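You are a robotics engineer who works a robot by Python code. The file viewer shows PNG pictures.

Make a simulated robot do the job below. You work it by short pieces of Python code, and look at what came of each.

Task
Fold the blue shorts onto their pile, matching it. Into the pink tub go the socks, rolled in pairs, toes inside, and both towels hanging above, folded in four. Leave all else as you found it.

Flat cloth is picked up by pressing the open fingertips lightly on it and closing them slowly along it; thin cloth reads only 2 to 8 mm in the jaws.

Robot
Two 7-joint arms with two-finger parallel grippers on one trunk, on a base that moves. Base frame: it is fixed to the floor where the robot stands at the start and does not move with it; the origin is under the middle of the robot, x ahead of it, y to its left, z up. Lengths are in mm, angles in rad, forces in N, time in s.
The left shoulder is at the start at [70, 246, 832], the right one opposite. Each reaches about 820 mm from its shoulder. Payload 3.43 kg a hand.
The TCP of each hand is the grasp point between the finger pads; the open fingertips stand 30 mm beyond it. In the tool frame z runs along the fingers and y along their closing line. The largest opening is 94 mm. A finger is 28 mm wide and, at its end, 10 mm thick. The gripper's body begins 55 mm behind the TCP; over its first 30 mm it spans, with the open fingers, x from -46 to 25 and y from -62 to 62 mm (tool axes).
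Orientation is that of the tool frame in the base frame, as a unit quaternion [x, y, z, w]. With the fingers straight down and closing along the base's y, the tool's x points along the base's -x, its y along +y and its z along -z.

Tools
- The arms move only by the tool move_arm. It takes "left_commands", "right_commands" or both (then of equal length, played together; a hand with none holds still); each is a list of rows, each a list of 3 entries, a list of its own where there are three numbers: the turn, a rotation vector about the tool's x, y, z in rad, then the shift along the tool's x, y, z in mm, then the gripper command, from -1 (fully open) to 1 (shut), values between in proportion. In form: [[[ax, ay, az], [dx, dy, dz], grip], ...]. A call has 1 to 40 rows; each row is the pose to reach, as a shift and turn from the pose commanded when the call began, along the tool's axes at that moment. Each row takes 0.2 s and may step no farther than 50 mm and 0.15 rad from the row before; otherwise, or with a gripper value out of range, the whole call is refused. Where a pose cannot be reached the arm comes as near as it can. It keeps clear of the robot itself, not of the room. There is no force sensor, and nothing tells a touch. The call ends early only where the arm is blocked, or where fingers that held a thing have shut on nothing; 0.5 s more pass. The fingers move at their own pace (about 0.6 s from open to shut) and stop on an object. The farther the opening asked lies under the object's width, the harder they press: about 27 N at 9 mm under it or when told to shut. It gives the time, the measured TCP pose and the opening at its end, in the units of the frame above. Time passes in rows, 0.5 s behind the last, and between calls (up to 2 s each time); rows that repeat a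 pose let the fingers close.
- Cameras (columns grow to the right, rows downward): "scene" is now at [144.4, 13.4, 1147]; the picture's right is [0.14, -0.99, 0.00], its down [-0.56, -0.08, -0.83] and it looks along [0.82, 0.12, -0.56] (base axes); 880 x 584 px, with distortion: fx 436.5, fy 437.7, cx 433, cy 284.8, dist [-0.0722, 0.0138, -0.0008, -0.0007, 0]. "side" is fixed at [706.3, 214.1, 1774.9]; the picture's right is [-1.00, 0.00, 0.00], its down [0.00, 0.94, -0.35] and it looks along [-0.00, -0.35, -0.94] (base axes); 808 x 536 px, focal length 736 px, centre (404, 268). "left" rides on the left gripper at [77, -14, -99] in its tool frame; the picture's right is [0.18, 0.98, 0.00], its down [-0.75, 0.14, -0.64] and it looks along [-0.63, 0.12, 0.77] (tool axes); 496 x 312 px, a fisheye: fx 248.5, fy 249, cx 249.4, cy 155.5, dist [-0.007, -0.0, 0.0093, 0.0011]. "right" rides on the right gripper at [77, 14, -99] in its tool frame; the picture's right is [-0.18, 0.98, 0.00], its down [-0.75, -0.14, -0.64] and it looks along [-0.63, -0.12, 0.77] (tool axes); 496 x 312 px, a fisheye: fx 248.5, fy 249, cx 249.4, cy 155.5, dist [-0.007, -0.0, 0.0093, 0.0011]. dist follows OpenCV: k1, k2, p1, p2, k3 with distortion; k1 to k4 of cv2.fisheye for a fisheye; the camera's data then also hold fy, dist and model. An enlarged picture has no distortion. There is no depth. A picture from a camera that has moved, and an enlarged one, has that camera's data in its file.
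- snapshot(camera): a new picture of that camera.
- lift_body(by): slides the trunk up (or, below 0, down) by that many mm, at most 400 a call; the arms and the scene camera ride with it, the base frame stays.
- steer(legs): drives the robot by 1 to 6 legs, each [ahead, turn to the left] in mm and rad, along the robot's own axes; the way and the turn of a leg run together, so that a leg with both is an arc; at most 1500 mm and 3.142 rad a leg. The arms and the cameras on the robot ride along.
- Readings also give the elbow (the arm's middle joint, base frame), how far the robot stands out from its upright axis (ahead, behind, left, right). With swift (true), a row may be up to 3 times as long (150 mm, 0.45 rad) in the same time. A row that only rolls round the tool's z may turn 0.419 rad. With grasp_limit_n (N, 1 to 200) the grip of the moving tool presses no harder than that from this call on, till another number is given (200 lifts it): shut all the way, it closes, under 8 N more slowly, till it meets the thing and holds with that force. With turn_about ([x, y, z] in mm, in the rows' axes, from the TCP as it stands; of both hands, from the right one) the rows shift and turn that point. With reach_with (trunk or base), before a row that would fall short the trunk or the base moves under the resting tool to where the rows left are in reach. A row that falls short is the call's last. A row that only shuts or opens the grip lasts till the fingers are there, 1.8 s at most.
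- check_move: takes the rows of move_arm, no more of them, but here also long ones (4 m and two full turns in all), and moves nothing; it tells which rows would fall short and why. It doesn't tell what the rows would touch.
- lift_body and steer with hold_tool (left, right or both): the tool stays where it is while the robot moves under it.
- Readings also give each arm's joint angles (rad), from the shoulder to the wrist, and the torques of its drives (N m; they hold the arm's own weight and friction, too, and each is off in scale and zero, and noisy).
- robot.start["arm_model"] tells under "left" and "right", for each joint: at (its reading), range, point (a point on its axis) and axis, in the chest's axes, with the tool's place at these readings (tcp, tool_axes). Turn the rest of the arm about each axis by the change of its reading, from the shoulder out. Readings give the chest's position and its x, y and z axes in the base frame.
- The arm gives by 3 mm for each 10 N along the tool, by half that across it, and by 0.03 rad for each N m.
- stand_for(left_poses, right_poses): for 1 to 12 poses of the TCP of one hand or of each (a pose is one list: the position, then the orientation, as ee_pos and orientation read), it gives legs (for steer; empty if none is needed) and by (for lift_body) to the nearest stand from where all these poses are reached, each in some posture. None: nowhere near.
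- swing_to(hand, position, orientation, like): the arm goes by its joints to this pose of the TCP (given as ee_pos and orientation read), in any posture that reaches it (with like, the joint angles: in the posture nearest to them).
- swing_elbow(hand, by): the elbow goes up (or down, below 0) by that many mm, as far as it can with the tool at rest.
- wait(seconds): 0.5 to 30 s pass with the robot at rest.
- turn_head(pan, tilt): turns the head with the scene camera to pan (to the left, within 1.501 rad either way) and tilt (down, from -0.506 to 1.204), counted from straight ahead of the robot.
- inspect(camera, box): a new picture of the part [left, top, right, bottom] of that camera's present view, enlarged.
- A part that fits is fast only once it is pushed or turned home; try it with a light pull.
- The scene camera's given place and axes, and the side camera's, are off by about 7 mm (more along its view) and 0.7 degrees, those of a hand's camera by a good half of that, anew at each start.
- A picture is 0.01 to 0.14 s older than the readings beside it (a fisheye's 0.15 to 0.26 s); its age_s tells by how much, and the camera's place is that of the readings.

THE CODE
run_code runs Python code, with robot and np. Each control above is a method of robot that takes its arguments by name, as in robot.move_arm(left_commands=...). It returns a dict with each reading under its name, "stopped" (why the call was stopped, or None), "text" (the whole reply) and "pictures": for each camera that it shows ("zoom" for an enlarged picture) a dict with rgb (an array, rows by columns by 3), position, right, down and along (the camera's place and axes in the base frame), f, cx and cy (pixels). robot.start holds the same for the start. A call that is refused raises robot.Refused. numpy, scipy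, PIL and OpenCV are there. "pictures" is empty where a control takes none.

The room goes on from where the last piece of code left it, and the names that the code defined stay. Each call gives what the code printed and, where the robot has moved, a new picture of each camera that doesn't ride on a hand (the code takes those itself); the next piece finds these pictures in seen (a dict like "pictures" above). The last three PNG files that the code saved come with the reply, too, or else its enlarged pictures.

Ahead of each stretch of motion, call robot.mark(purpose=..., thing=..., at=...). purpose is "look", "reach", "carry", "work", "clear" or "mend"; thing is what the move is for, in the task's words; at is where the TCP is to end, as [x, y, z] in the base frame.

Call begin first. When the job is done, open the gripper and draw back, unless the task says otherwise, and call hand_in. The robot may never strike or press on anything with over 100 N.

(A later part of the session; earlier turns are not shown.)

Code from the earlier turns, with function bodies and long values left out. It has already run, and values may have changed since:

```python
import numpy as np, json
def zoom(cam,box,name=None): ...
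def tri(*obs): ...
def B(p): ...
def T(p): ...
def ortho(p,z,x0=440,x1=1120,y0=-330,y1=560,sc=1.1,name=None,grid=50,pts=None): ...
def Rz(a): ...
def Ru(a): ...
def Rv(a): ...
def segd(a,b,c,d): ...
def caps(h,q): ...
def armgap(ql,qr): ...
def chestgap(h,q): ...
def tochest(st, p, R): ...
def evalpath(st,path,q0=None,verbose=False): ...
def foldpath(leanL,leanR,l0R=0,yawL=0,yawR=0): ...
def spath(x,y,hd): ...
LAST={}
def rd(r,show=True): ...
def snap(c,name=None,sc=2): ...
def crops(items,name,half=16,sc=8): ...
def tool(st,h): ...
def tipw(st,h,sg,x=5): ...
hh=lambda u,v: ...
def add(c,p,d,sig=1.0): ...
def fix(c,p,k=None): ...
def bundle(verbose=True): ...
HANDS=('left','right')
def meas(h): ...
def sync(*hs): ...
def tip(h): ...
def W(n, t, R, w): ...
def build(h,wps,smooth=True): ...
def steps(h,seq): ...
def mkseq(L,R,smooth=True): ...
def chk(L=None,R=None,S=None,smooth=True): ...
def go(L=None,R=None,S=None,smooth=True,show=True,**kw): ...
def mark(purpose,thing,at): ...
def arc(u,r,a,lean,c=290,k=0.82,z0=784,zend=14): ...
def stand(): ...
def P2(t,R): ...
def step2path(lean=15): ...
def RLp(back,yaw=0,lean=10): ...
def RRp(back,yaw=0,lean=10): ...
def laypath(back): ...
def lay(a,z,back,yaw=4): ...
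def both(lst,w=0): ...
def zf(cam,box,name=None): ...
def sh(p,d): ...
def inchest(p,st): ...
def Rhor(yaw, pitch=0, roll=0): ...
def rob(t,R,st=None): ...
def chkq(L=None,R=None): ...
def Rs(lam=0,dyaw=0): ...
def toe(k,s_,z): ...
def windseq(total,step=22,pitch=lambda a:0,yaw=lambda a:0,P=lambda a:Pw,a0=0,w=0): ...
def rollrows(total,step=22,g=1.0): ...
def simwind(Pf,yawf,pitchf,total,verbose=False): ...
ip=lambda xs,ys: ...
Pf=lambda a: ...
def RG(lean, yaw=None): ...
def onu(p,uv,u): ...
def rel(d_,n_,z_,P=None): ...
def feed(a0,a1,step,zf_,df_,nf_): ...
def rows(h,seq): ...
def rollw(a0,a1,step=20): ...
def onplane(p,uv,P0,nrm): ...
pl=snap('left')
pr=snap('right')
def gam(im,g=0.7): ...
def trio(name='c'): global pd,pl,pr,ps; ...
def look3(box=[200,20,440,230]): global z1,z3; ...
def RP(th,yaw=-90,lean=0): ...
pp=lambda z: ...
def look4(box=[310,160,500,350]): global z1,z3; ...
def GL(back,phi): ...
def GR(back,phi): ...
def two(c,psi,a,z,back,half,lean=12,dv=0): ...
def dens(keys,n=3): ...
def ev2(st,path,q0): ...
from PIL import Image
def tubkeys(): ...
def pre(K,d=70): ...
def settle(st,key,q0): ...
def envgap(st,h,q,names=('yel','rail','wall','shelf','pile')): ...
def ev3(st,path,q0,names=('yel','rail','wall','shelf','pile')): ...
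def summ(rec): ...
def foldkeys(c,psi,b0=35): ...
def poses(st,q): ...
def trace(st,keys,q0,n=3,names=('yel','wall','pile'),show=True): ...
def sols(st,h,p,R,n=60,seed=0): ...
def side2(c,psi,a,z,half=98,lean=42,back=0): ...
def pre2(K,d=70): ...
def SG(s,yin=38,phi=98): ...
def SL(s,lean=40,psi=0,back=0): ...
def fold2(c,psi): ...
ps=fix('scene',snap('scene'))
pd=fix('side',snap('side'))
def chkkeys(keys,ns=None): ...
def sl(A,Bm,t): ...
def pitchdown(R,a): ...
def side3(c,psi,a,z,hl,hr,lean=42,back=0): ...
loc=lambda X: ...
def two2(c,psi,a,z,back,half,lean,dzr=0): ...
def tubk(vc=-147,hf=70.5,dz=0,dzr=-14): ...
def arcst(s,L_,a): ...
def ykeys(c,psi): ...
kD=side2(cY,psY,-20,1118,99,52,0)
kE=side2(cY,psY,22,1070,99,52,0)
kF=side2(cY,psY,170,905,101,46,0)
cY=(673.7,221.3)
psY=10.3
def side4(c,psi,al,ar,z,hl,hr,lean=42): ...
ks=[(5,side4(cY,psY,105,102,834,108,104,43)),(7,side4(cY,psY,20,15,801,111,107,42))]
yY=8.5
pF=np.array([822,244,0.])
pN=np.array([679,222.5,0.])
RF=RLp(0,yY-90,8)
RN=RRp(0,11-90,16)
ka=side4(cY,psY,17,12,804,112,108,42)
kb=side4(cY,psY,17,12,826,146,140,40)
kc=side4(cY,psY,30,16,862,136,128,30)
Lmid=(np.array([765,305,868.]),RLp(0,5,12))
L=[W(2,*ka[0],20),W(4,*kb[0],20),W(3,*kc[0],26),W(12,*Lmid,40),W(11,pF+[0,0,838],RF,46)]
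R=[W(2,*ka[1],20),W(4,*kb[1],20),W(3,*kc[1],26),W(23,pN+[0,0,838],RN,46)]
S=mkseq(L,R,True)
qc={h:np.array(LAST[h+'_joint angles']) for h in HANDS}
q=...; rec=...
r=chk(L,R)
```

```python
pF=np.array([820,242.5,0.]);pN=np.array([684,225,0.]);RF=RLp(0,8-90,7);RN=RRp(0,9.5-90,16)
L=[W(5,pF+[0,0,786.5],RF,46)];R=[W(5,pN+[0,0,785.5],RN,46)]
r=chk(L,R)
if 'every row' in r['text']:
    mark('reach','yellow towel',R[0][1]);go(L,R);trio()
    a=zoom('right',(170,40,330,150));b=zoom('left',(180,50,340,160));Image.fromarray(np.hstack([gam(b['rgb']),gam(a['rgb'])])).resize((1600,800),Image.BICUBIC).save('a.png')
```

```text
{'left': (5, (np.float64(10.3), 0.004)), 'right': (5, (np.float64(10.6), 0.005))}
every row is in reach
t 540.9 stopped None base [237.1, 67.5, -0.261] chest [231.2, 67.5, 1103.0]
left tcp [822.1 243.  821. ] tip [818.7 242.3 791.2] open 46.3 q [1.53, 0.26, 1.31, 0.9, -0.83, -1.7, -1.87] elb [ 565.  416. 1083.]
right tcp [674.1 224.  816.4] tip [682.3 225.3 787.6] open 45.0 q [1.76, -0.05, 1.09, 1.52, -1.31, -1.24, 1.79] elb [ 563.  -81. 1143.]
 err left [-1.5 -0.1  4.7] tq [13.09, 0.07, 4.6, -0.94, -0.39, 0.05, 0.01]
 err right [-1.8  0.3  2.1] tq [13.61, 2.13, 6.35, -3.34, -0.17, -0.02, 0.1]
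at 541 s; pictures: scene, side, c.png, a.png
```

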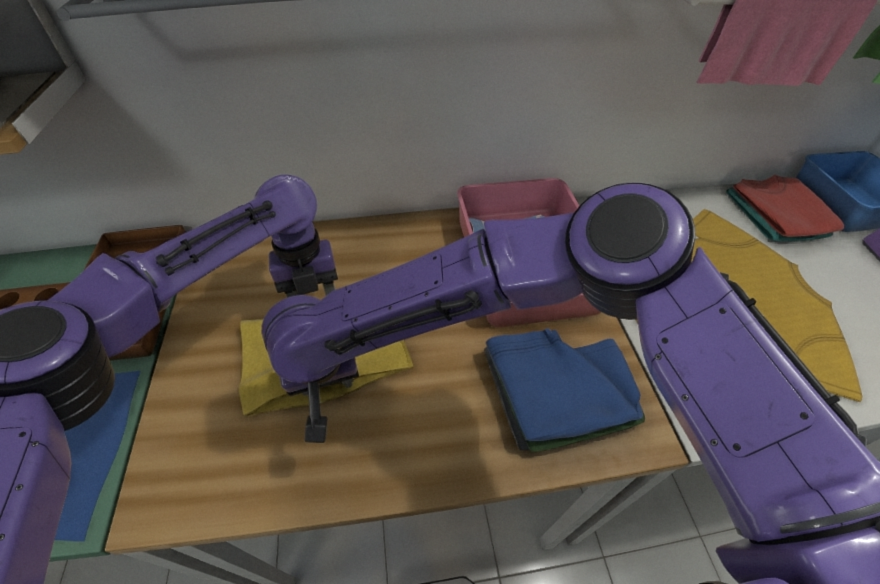

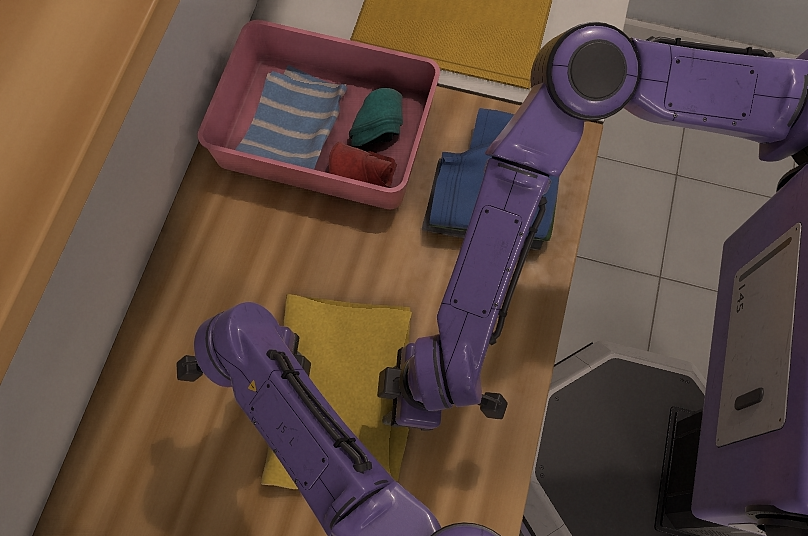

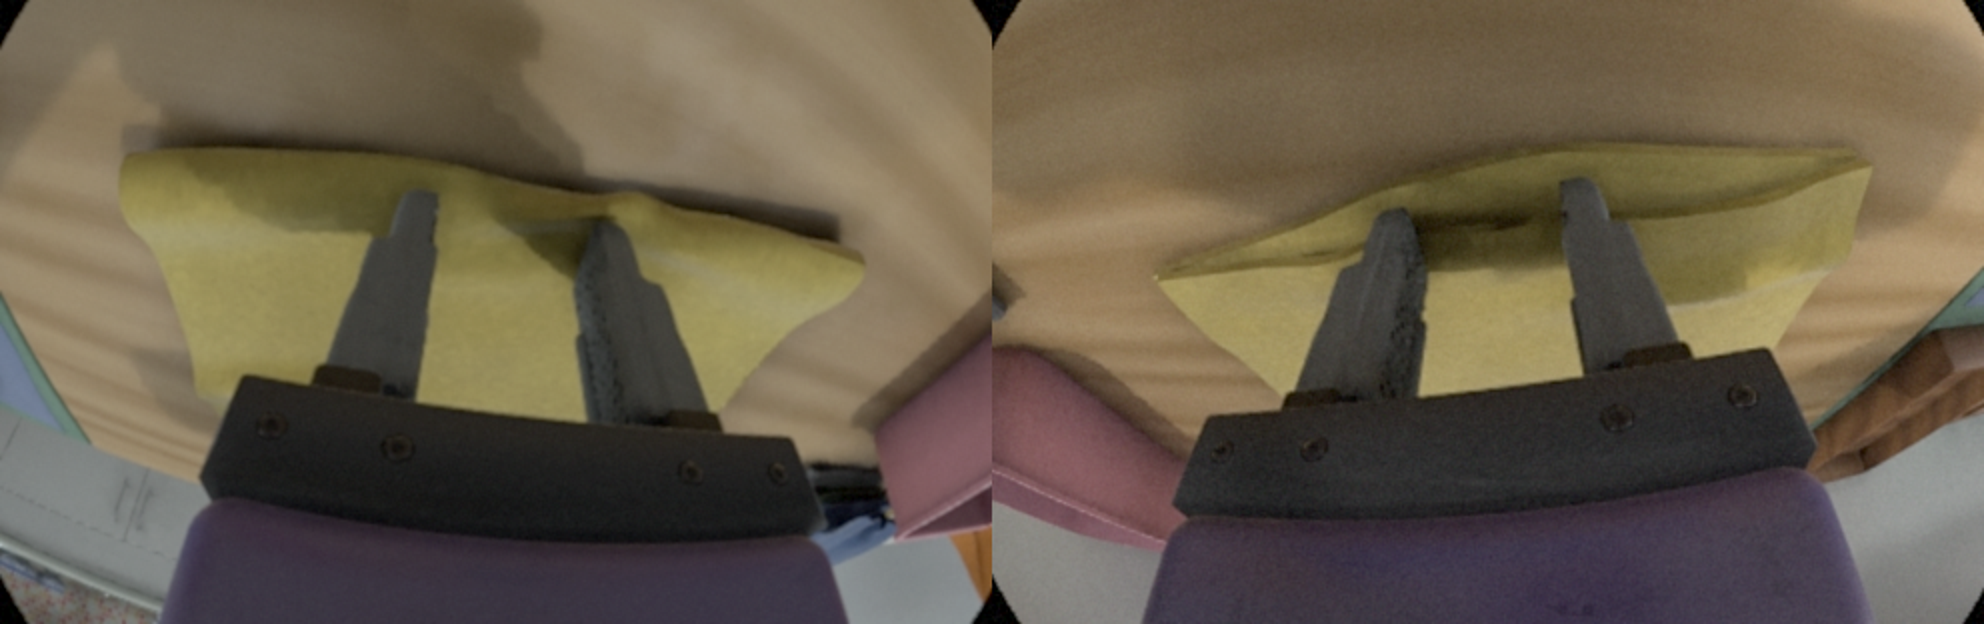

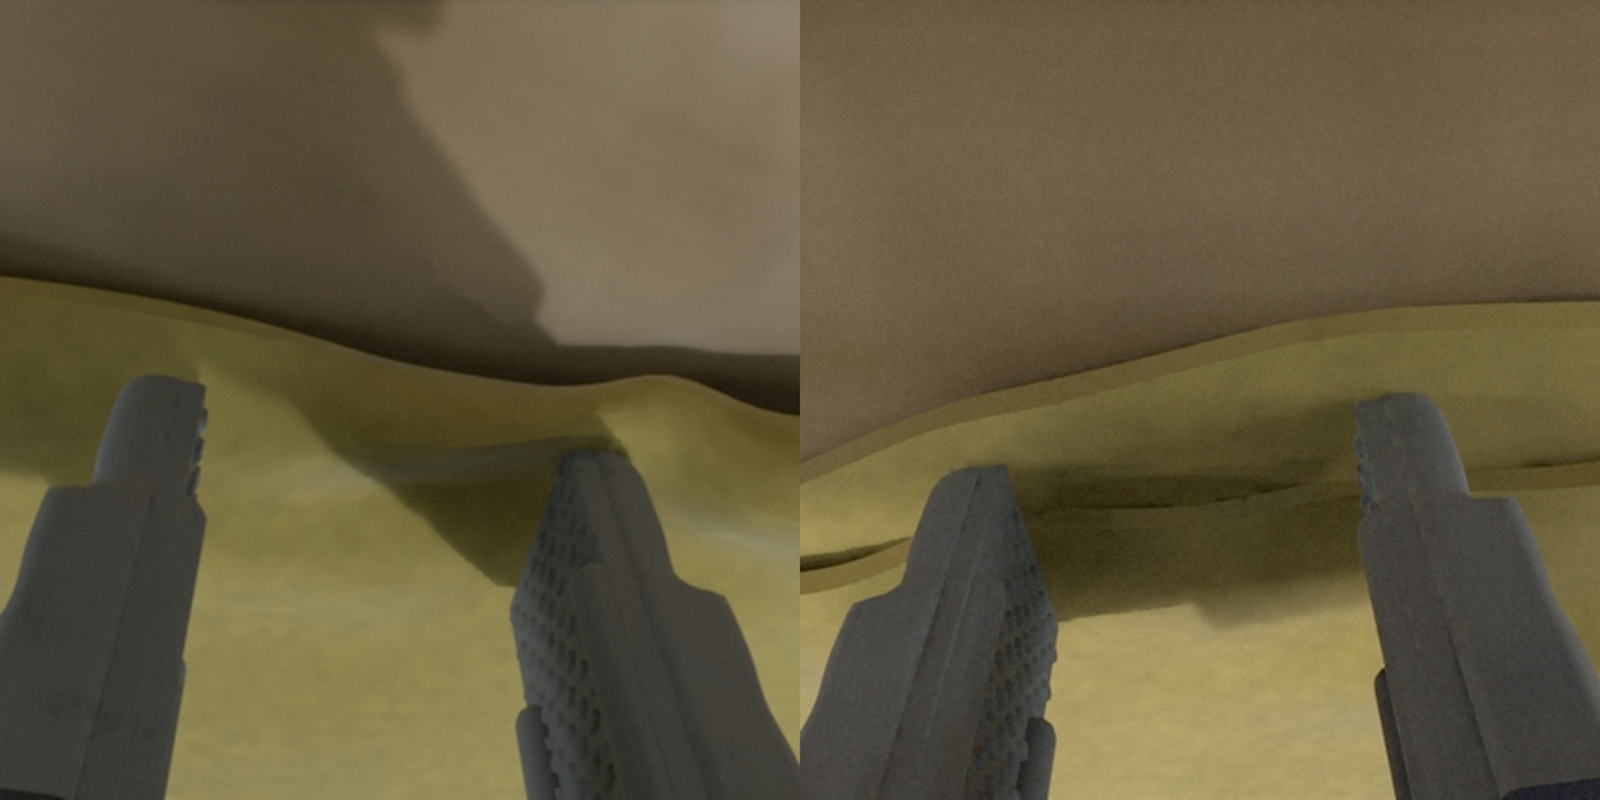

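```python
L=[W(1,pF+[0,0,787.3],RF,46),W(9,pF+[0,0,787.3],RF,0),W(1,pF+[0,0,787.3],RF,0)];R=[W(1,pN+[0,0,784.8],RN,46),W(9,pN+[0,0,784.8],RN,0),W(1,pN+[0,0,784.8],RN,0)]
go(L,R);trio()
a=zoom('right',(170,40,330,150));b=zoom('left',(180,50,340,160));Image.fromarray(np.hstack([gam(b['rgb']),gam(a['rgb'])])).resize((1600,800),Image.BICUBIC).save('a.png')
```

```text
t 554.5 stopped None base [237.1, 67.5, -0.261] chest [231.6, 67.4, 1102.7]
left tcp [822.4 243.2 819.7] tip [818.9 242.7 789.9] open 8.8 q [1.53, 0.25, 1.31, 0.89, -0.82, -1.7, -1.87] elb [ 564.  415. 1082.]
right tcp [674.8 223.5 816.3] tip [683.1 225.  787.5] open 8.5 q [1.76, -0.05, 1.09, 1.52, -1.31, -1.22, 1.8] elb [ 563.  -82. 1144.]
 err left [-1.2  0.2  2.6] tq [15.87, -0.81, 6.0, -1.44, -0.19, 0.39, -0.01]
 err right [-1.  -0.1  2.7] tq [13.46, 1.14, 6.78, -2.76, 0.1, 0.2, 0.03]
at 555 s; pictures: scene, side, c.png, a.png
```

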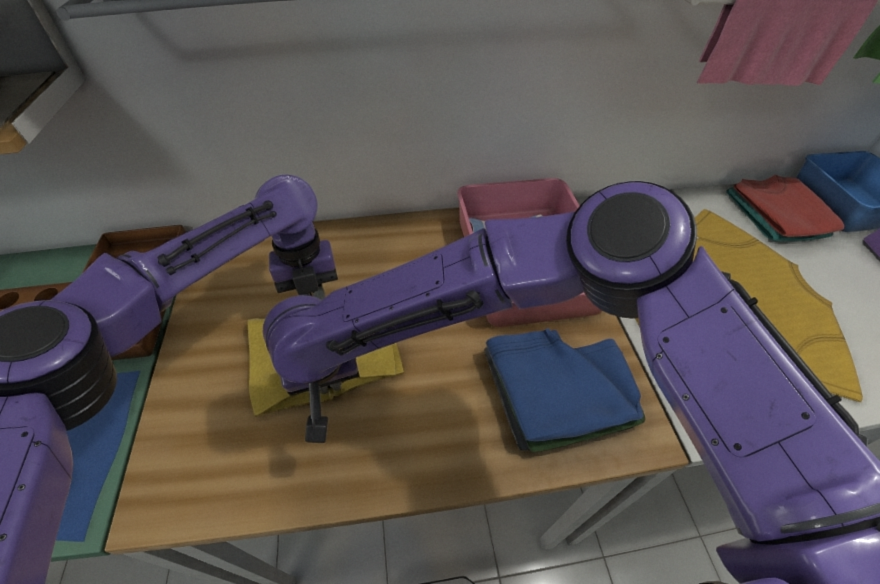

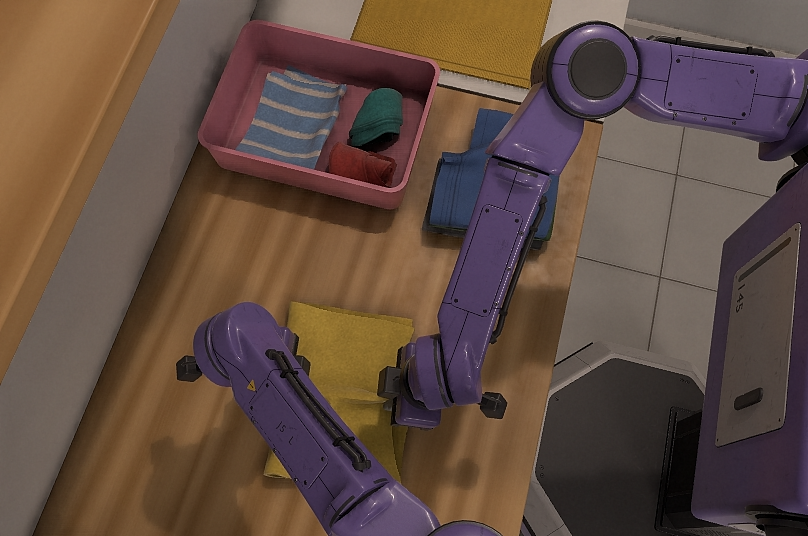

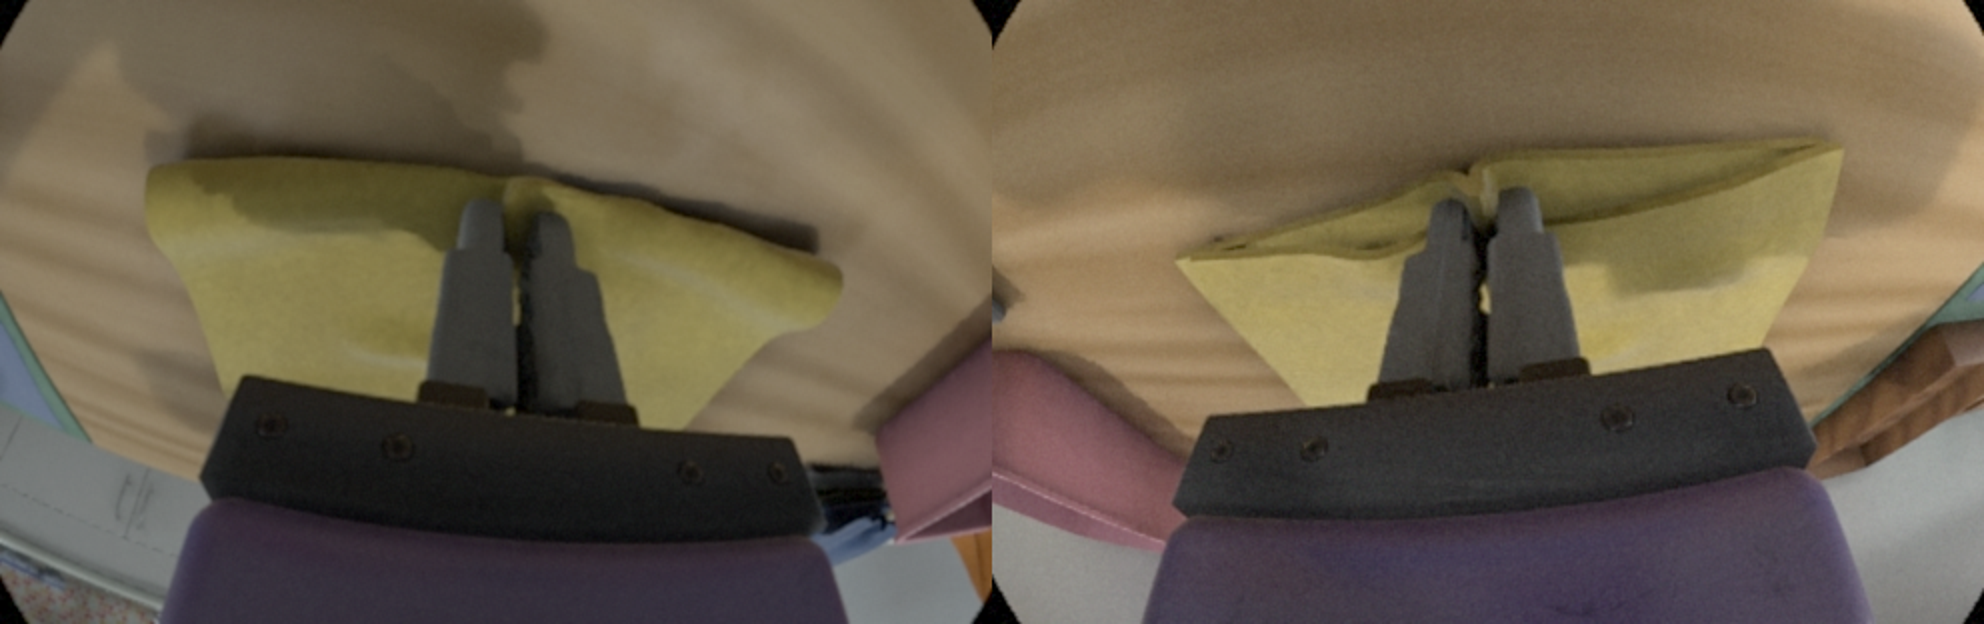

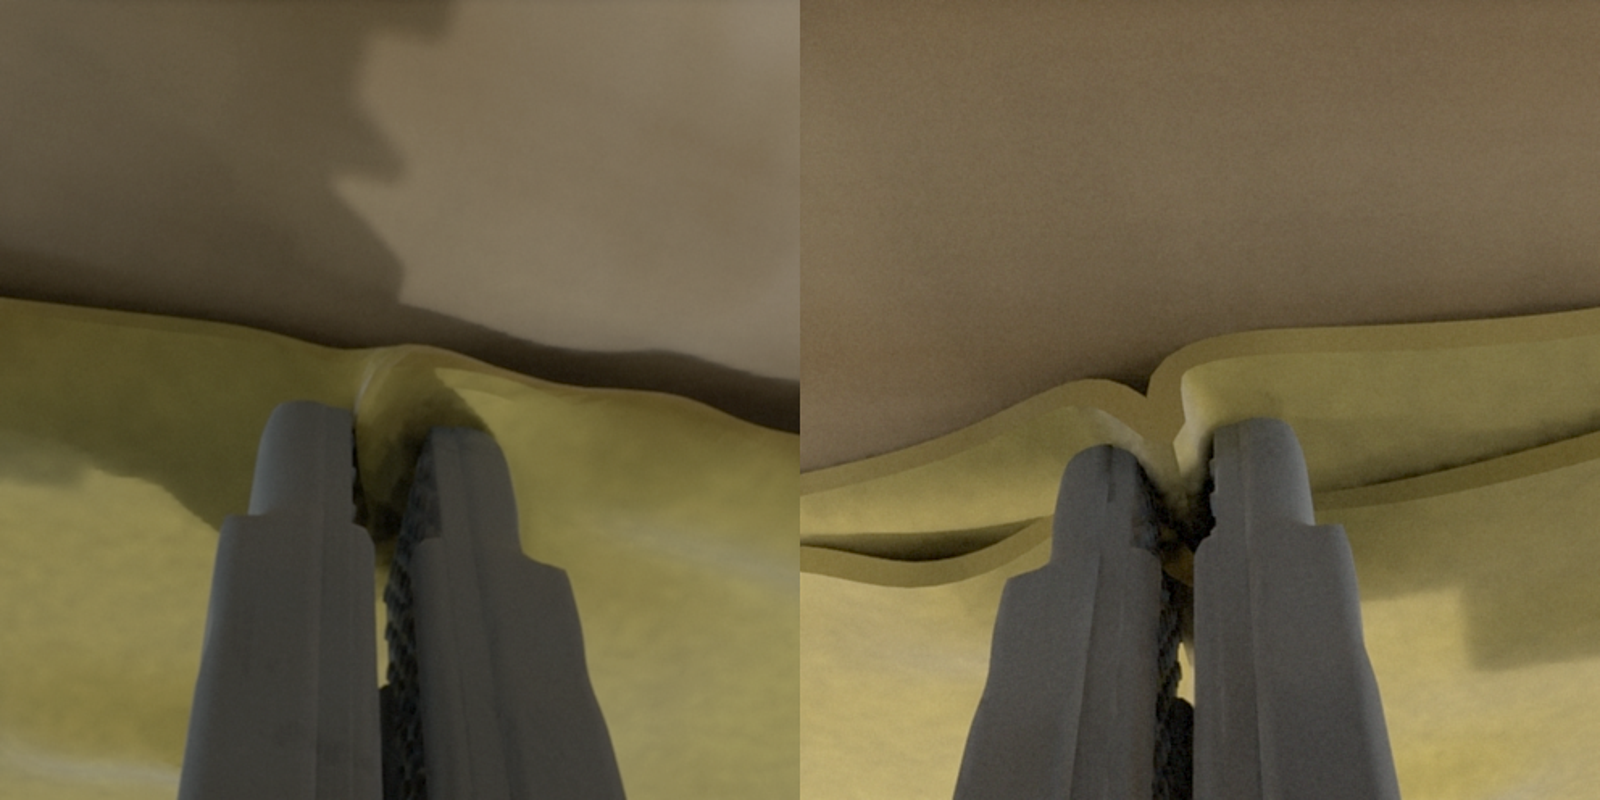

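```python
def two3(c,psi,a,z,back,half,ll,lr,dzr=0):
    l=two(c,psi,a,z,back,half,ll)[0];r=two(c,psi,a,z+dzr,back,half,lr)[1];return l,r
m=(pF+pN)/2;hfY=np.linalg.norm(pF-pN)/2;y0=np.degrees(np.arctan2(*(pF-pN)[1::-1]))-90;print(m,hfY,y0)
ks=[(4,two3(m,y0,0,838,0,hfY,7,15)),(5,two3(m+[-5,-12,0],y0+8,0,922,0,hfY,7,14)),(6,two3((745,150),-38,0,985,8,hfY,7,13)),(8,two3((780,36),15,0,1004,20,hfY,6,12))]
qc={h:np.array(LAST[h+'_joint angles']) for h in HANDS};k0=tuple((tip(h),meas(h)[1]) for h in ('left','right'))
o=trace(stand(),[k0]+[k for n,k in ks],qc,2,('wall','pile','rail'))
L,R=both(ks,0)
r=chk(L,R)
if 'every row' in r['text']:
    mark('work','yellow towel',ks[-1][1][1][0]);go(L,R);trio()
```

```text
[752.   233.75   0.  ] 68.5606483341574 -82.66767282530613
[0, 0, 40, 165, 1095, 140] [1.6, 0.3, 1.3, 0.9, -0.8, -1.8, -1.8] [1.8, -0.0, 1.1, 1.5, -1.2, -1.3, 1.8]
[0, 0, 36, 161, 1107, 140] [1.6, 0.3, 1.3, 0.9, -0.7, -1.8, -1.8] [1.8, -0.0, 1.2, 1.5, -1.2, -1.3, 1.8]
[0, 0, 46, 159, 1130, 109] [1.7, 0.3, 1.3, 1.0, -0.7, -1.9, -1.7] [1.9, 0.1, 1.2, 1.6, -1.1, -1.4, 1.7]
[0, 0, 55, 156, 1153, 80] [1.8, 0.3, 1.3, 1.0, -0.6, -1.9, -1.6] [2.0, 0.1, 1.3, 1.6, -1.0, -1.5, 1.6]
[0, 0, 70, 170, 1178, 86] [1.9, 0.4, 1.3, 1.2, -0.6, -1.8, -1.3] [2.0, 0.3, 1.3, 1.7, -1.0, -1.5, 1.3]
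[0, 0, 76, 184, 1203, 108] [2.0, 0.4, 1.2, 1.3, -0.6, -1.6, -0.9] [2.0, 0.5, 1.4, 1.8, -0.9, -1.6, 0.9]
[0, 0, 59, 180, 1165, 158] [2.1, 0.4, 1.1, 1.5, -0.7, -1.4, -0.4] [1.8, 0.7, 1.5, 1.8, -1.0, -1.6, 0.2]
[0, 0, 71, 141, 1139, 141] [2.3, 0.1, 1.0, 1.5, -0.8, -1.3, 0.2] [1.7, 0.8, 1.7, 1.6, -1.0, -1.6, -0.6]
{'left': (23, (np.float64(18.4), 0.119)), 'right': (23, (np.float64(24.5), 0.118))}
every row is in reach
t 559.8 stopped None base [237.1, 67.5, -0.261] chest [233.0, 67.6, 1102.4]
left tcp [ 751.4  103.8 1032.1] tip [ 762.   103.2 1004.1] open 3.9 q [2.27, 0.14, 1.05, 1.51, -0.79, -1.34, 0.24] elb [ 509.  385. 1278.]
right tcp [ 788.9  -37.7 1031.7] tip [ 797.   -29.1 1004.1] open 7.0 q [1.7, 0.82, 1.69, 1.63, -0.98, -1.64, -0.55] elb [ 494. -312. 1134.]
 err left [-0.2  1.2  0.1] tq [13.74, 3.5, 6.85, -5.72, -0.38, -0.03, 0.12]
 err right [-0.7  1.1  0.1] tq [16.57, 1.23, 9.02, -2.64, -0.41, 0.15, 0.0]
at 560 s; pictures: scene, side, c.png
```

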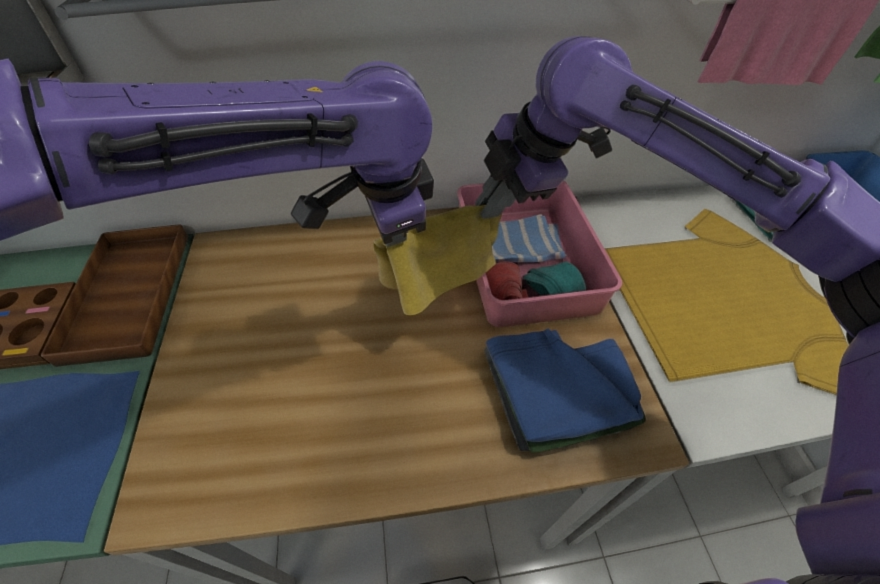

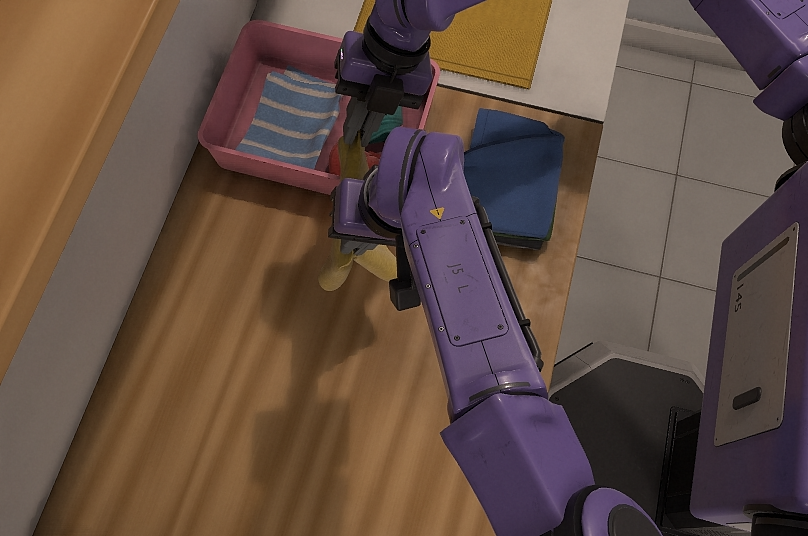

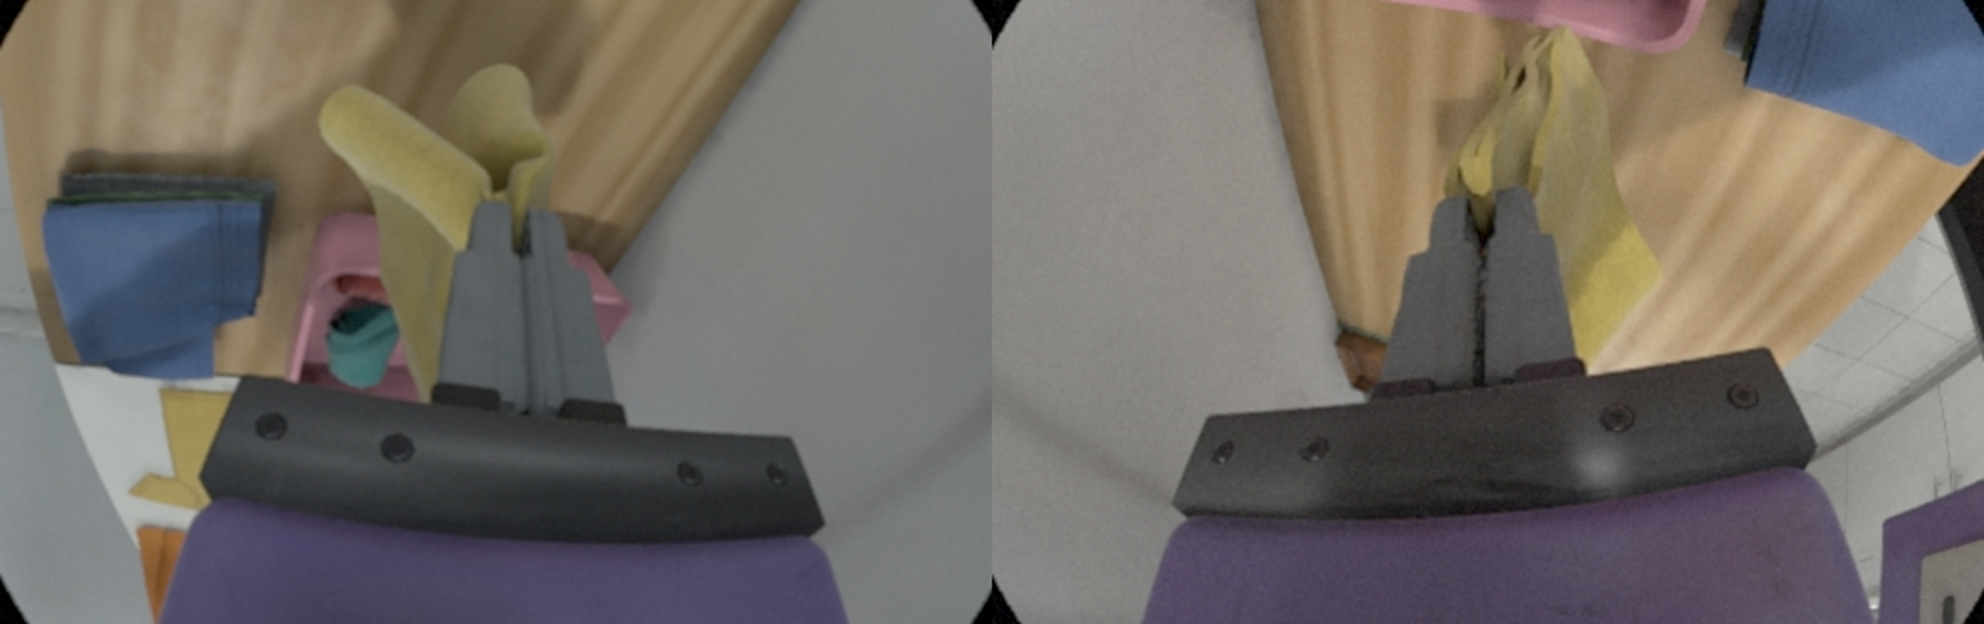

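```python
z1=zf('scene',(350,180,545,325),'z1');z2=zf('side',(305,215,425,305),'z2');fl,fr=fix('left',snap('left')),fix('right',snap('right'))
Image.fromarray(np.hstack([gam(fl['rgb']),gam(fr['rgb'])])).resize((1984,624),Image.BICUBIC).save('c.png')
```

```text
at 562 s; pictures: z1.png, z2.png, c.png
```

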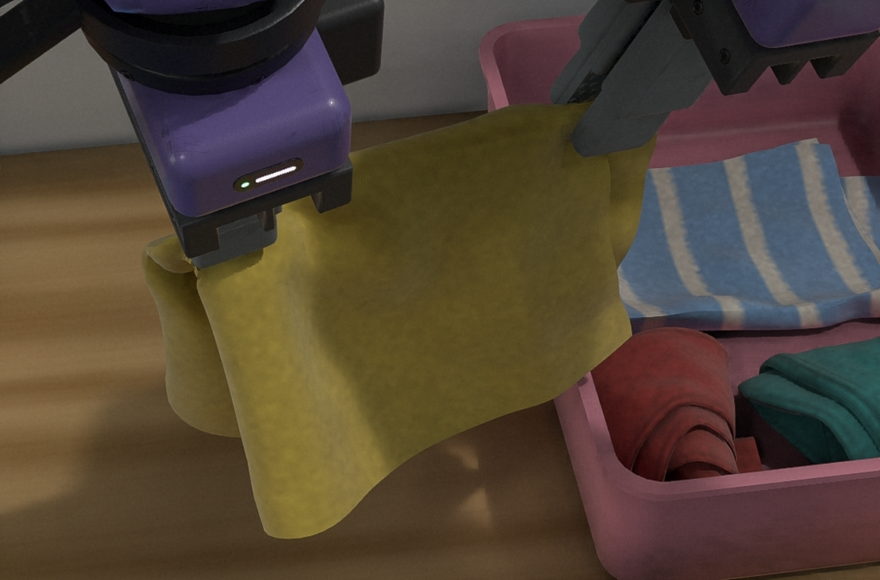

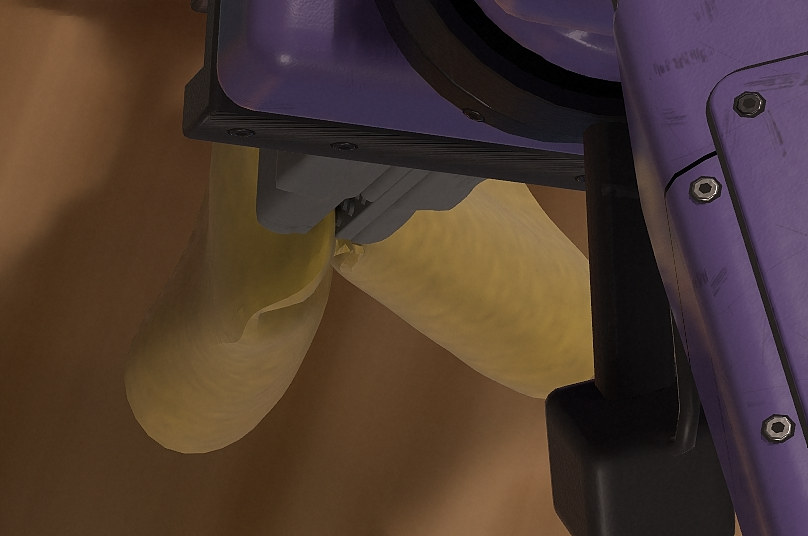

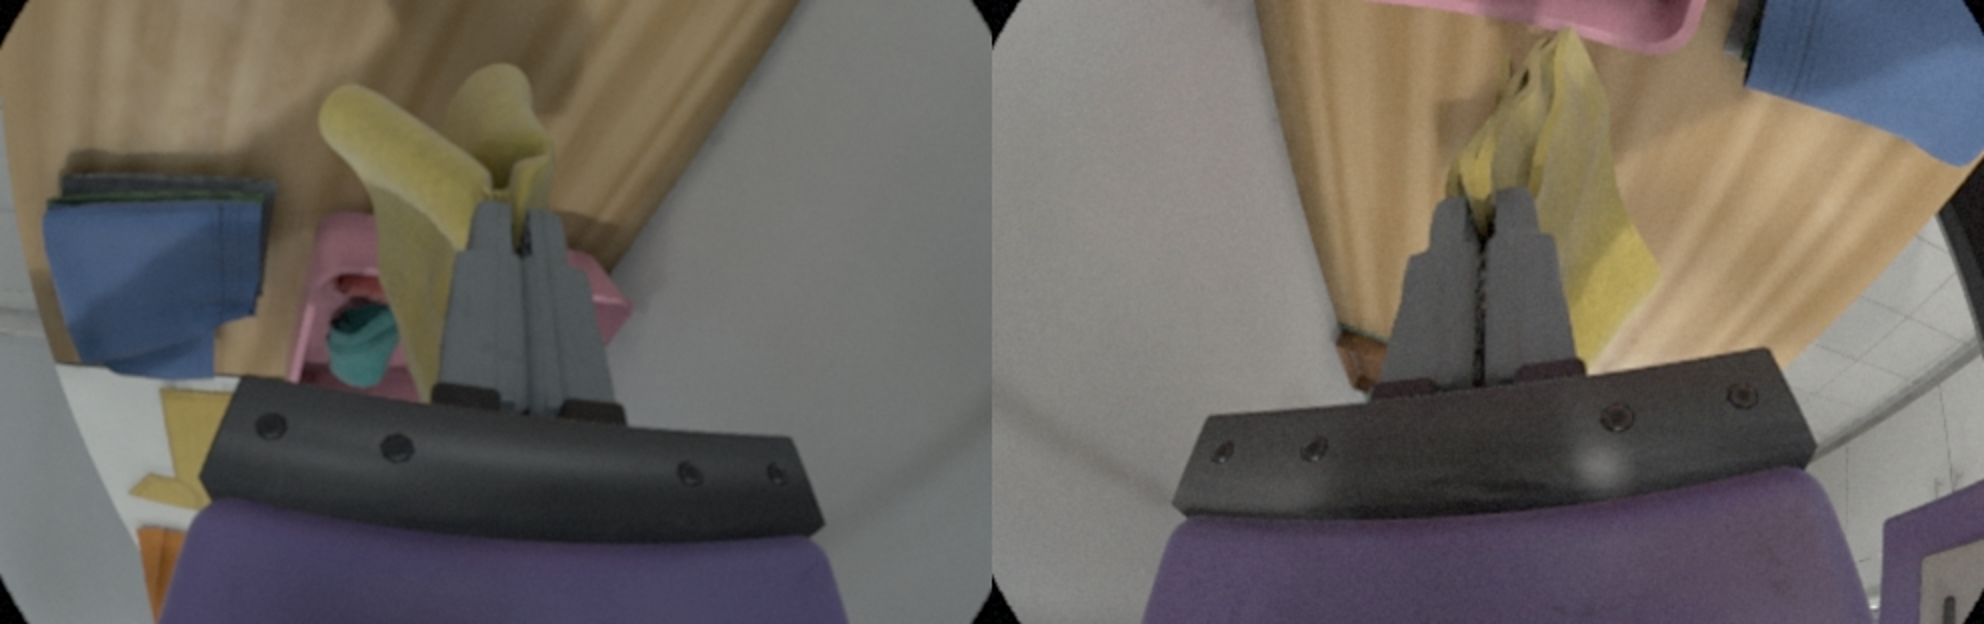

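```python
cm=(tip('left')+tip('right'))/2
loc=lambda X:(Rz(-15)@(T(X)-cm)).round(1)
for nm,obs in (('nearL',[(z1,(278,537)),(fl,hh(340,88))]),('farL',[(z1,(190,425)),(z2,(180,452)),(fl,hh(505,64))]),('nearR',[(z1,(631,335)),(fr,hh(1573-992,29))]),('foldtop',[(z1,(146,247)),(fl,hh(548,152))])):
    X,e=tri(*obs);print(nm,loc(X),e)
print(loc(B(onplane(fr,np.array([hh(1510-992,58)]),cm-[0,0,115],np.array([0,0,1.]))[0])))
```

```text
nearL [ -44.3   72.2 -111.1] [0.5, 0.5]
farL [  43.7   76.9 -139.7] [1.2, 1.0, 2.2]
nearR [  -7.2  -91.8 -111.3] [0.8, 0.8]
foldtop [11.2 92.4 -9.2] [0.2, 0.2]
[  26.7  -75.  -115. ]
at 562 s; pictures: none, as the robot has not moved
```

```python
mark('carry','yellow towel',(885,-190,1004));r=robot.steer(legs=[[140,-0.255]]);rd(r);sync();print(stand());trio()
def pair(ul,zl,ur,zr,back,vc=-149,ll=5,lr=11,sp=2*hfY):
    hv=np.sqrt(sp**2-(ul-ur)**2-(zl-zr)**2)/2;yaw=-np.degrees(np.arctan2(ul-ur,2*hv))*0.6
    return (np.array([ul,vc+hv,zl]),RLp(back,yaw,ll)),(np.array([ur,vc-hv,zr]),RRp(back,yaw,lr))
ksY=[(5,pair(940,1006,940,1002,29)),(4,pair(988,966,985,955,31)),(5,pair(1034,918,1024,901,32)),(3,pair(992,917,990,898,29)),(3,pair(945,906,955,882,23)),(3,pair(908,880,930,858,16)),(3,pair(889,851,916,833,11)),(4,pair(906,812,912,810,9))]
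qc={h:np.array(LAST[h+'_joint angles']) for h in HANDS};k0=tuple((tip(h),meas(h)[1]) for h in ('left','right'))
o=trace(stand(),[k0]+[k for n,k in ksY],qc,1,('wall','pile','rail'))
L,R=both(ksY,0);r=chk(L,R)
fl,fr,fs=fix('left',pl),fix('right',pr),fix('scene',ps)
Image.fromarray(np.hstack([np.array(ortho(p,860,720,1080,-290,0,1.8,None,grid=20)) for p in (fl,fr,fs)])).save('a.png')
```

```text
t 563.9 stopped None base [358.3, 12.4, -0.517] chest [358.9, 13.8, 1102.3]
left tcp [ 863.   -54.4 1031.8] tip [ 873.2  -57.7 1003.8] open 3.8 q [2.27, 0.14, 1.05, 1.51, -0.79, -1.34, 0.24] elb [ 700.  281. 1279.]
right tcp [ 863.5 -200.9 1031.4] tip [ 873.5 -194.6 1003.8] open 7.0 q [1.7, 0.82, 1.69, 1.63, -0.98, -1.64, -0.56] elb [ 508. -390. 1134.]
(np.float64(343.28394232289025), np.float64(105.62094935785483), np.float64(-14.849145327559718), np.float64(1102.3))
[0, 0, 66, 138, 1123, 54] [2.2, 0.0, 1.0, 1.3, -0.9, -1.3, 0.2] [1.6, 0.7, 1.7, 1.4, -1.2, -1.5, -0.7]
[0, 0, 66, 148, 1104, 45] [2.1, -0.0, 1.0, 1.1, -1.0, -1.2, 0.1] [1.6, 0.6, 1.7, 1.3, -1.3, -1.3, -0.9]
[0, 0, 66, 160, 1082, 25] [1.9, -0.1, 1.0, 0.9, -1.1, -1.1, -0.1] [1.5, 0.5, 1.7, 1.1, -1.3, -1.2, -1.0]
[0, 0, 66, 157, 1085, 67] [1.9, -0.0, 1.0, 1.1, -1.1, -1.2, 0.1] [1.5, 0.6, 1.7, 1.2, -1.3, -1.2, -0.9]
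[0, 0, 66, 156, 1085, 92] [2.0, -0.0, 1.0, 1.2, -1.0, -1.2, 0.2] [1.5, 0.6, 1.6, 1.3, -1.2, -1.3, -0.9]
[0, 0, 66, 159, 1082, 105] [1.9, -0.0, 1.0, 1.2, -0.9, -1.3, 0.3] [1.5, 0.6, 1.6, 1.3, -1.1, -1.4, -0.9]
[0, 0, 66, 164, 1077, 108] [1.9, -0.0, 1.0, 1.2, -0.9, -1.3, 0.3] [1.5, 0.6, 1.6, 1.2, -1.0, -1.5, -1.0]
[0, 0, 66, 171, 1072, 109] [1.8, -0.0, 1.0, 1.1, -0.9, -1.2, 0.1] [1.5, 0.6, 1.5, 1.2, -1.1, -1.4, -0.9]
{'left': (30, (np.float64(17.7), 0.044)), 'right': (30, (np.float64(18.8), 0.044))}
every row is in reach
at 565 s; pictures: scene, side, c.png, a.png
```

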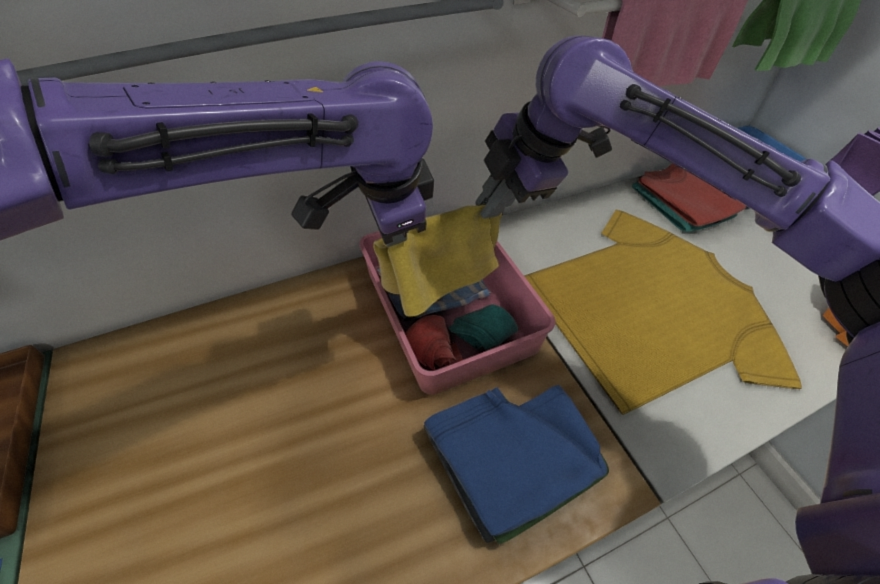

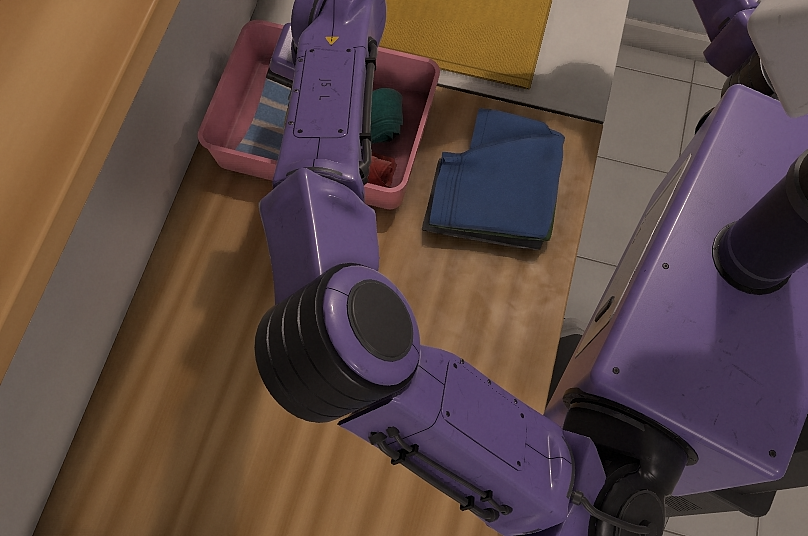

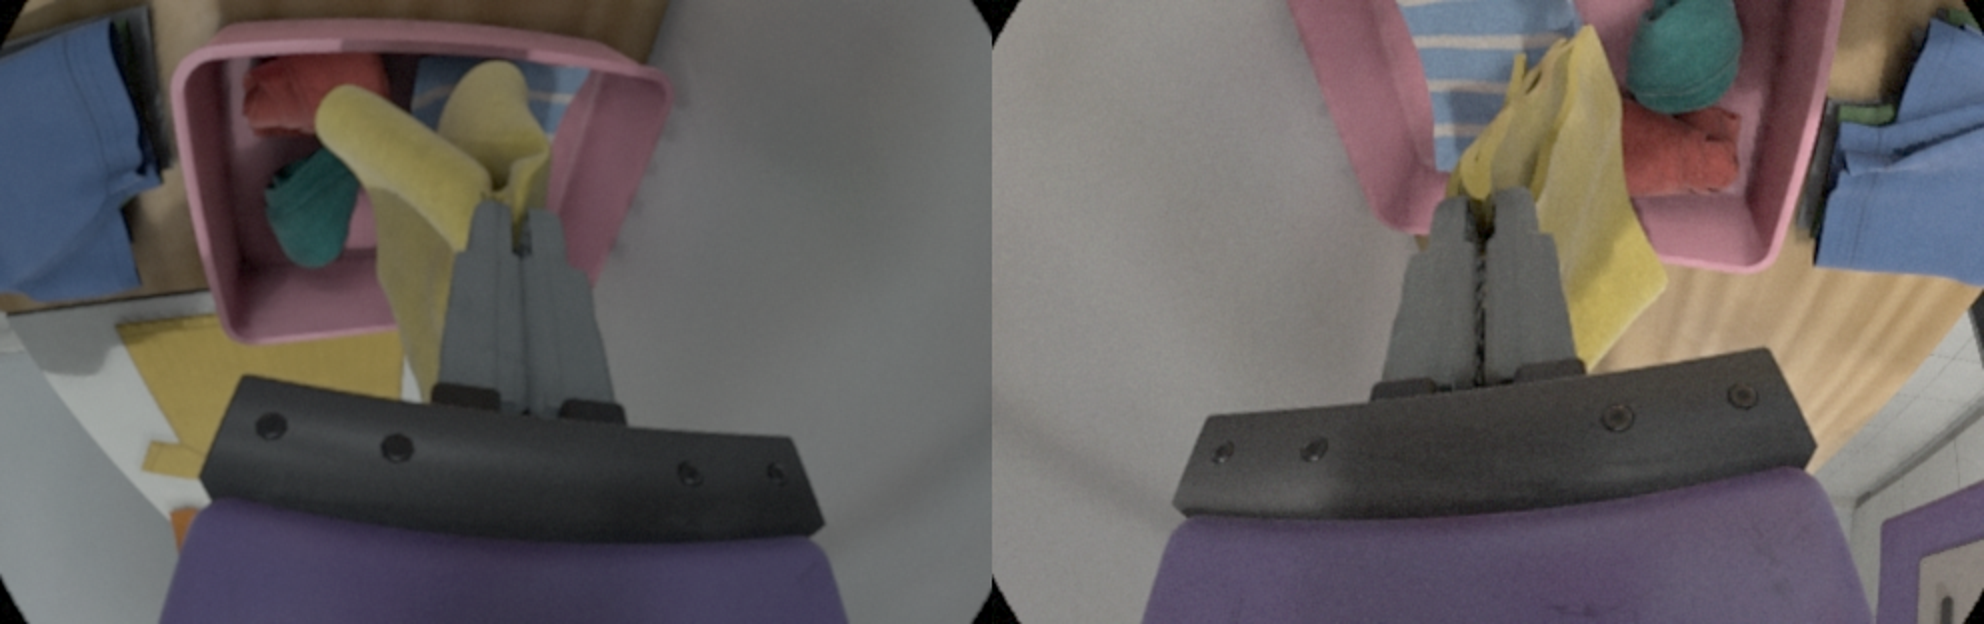

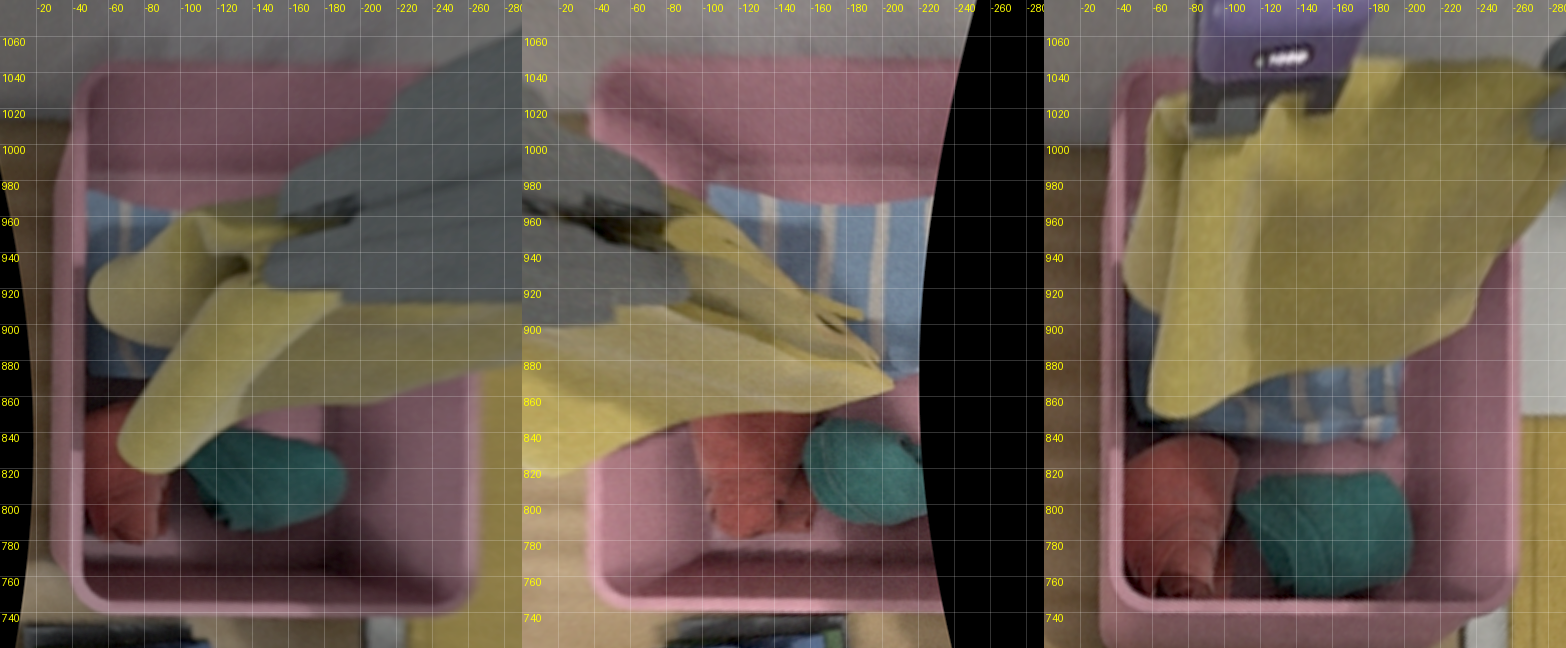

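```python
L,R=both(ksY[:3],0)
mark('carry','yellow towel',ksY[-1][1][1][0]);go(L,R);trio()
z1=zf('scene',(350,170,550,330));Image.fromarray(gam(z1['rgb'])).save('a.png');z2=zf('side',(190,20,350,190));Image.fromarray(gam(z2['rgb'])).save('b.png')
```

```text
t 568.3 stopped None base [358.3, 12.4, -0.517] chest [358.4, 14.4, 1102.2]
left tcp [1017.5  -77.2  943.9] tip [1033.2  -80.6  918.6] open 3.8 q [1.9, -0.07, 0.93, 0.92, -1.09, -1.12, -0.07] elb [ 731.  214. 1177.]
right tcp [1007.3 -220.9  926.4] tip [1023.1 -215.9  901.4] open 6.8 q [1.46, 0.48, 1.71, 1.05, -1.36, -1.2, -0.95] elb [ 580. -324. 1078.]
 err left [-0.8  0.7  0.6] tq [17.82, 2.6, 5.09, -5.44, -0.66, 0.07, 0.01]
 err right [-0.9  1.   0.4] tq [20.4, 1.82, 7.57, -1.0, -0.38, 0.42, 0.1]
at 569 s; pictures: scene, side, c.png, a.png, b.png
```

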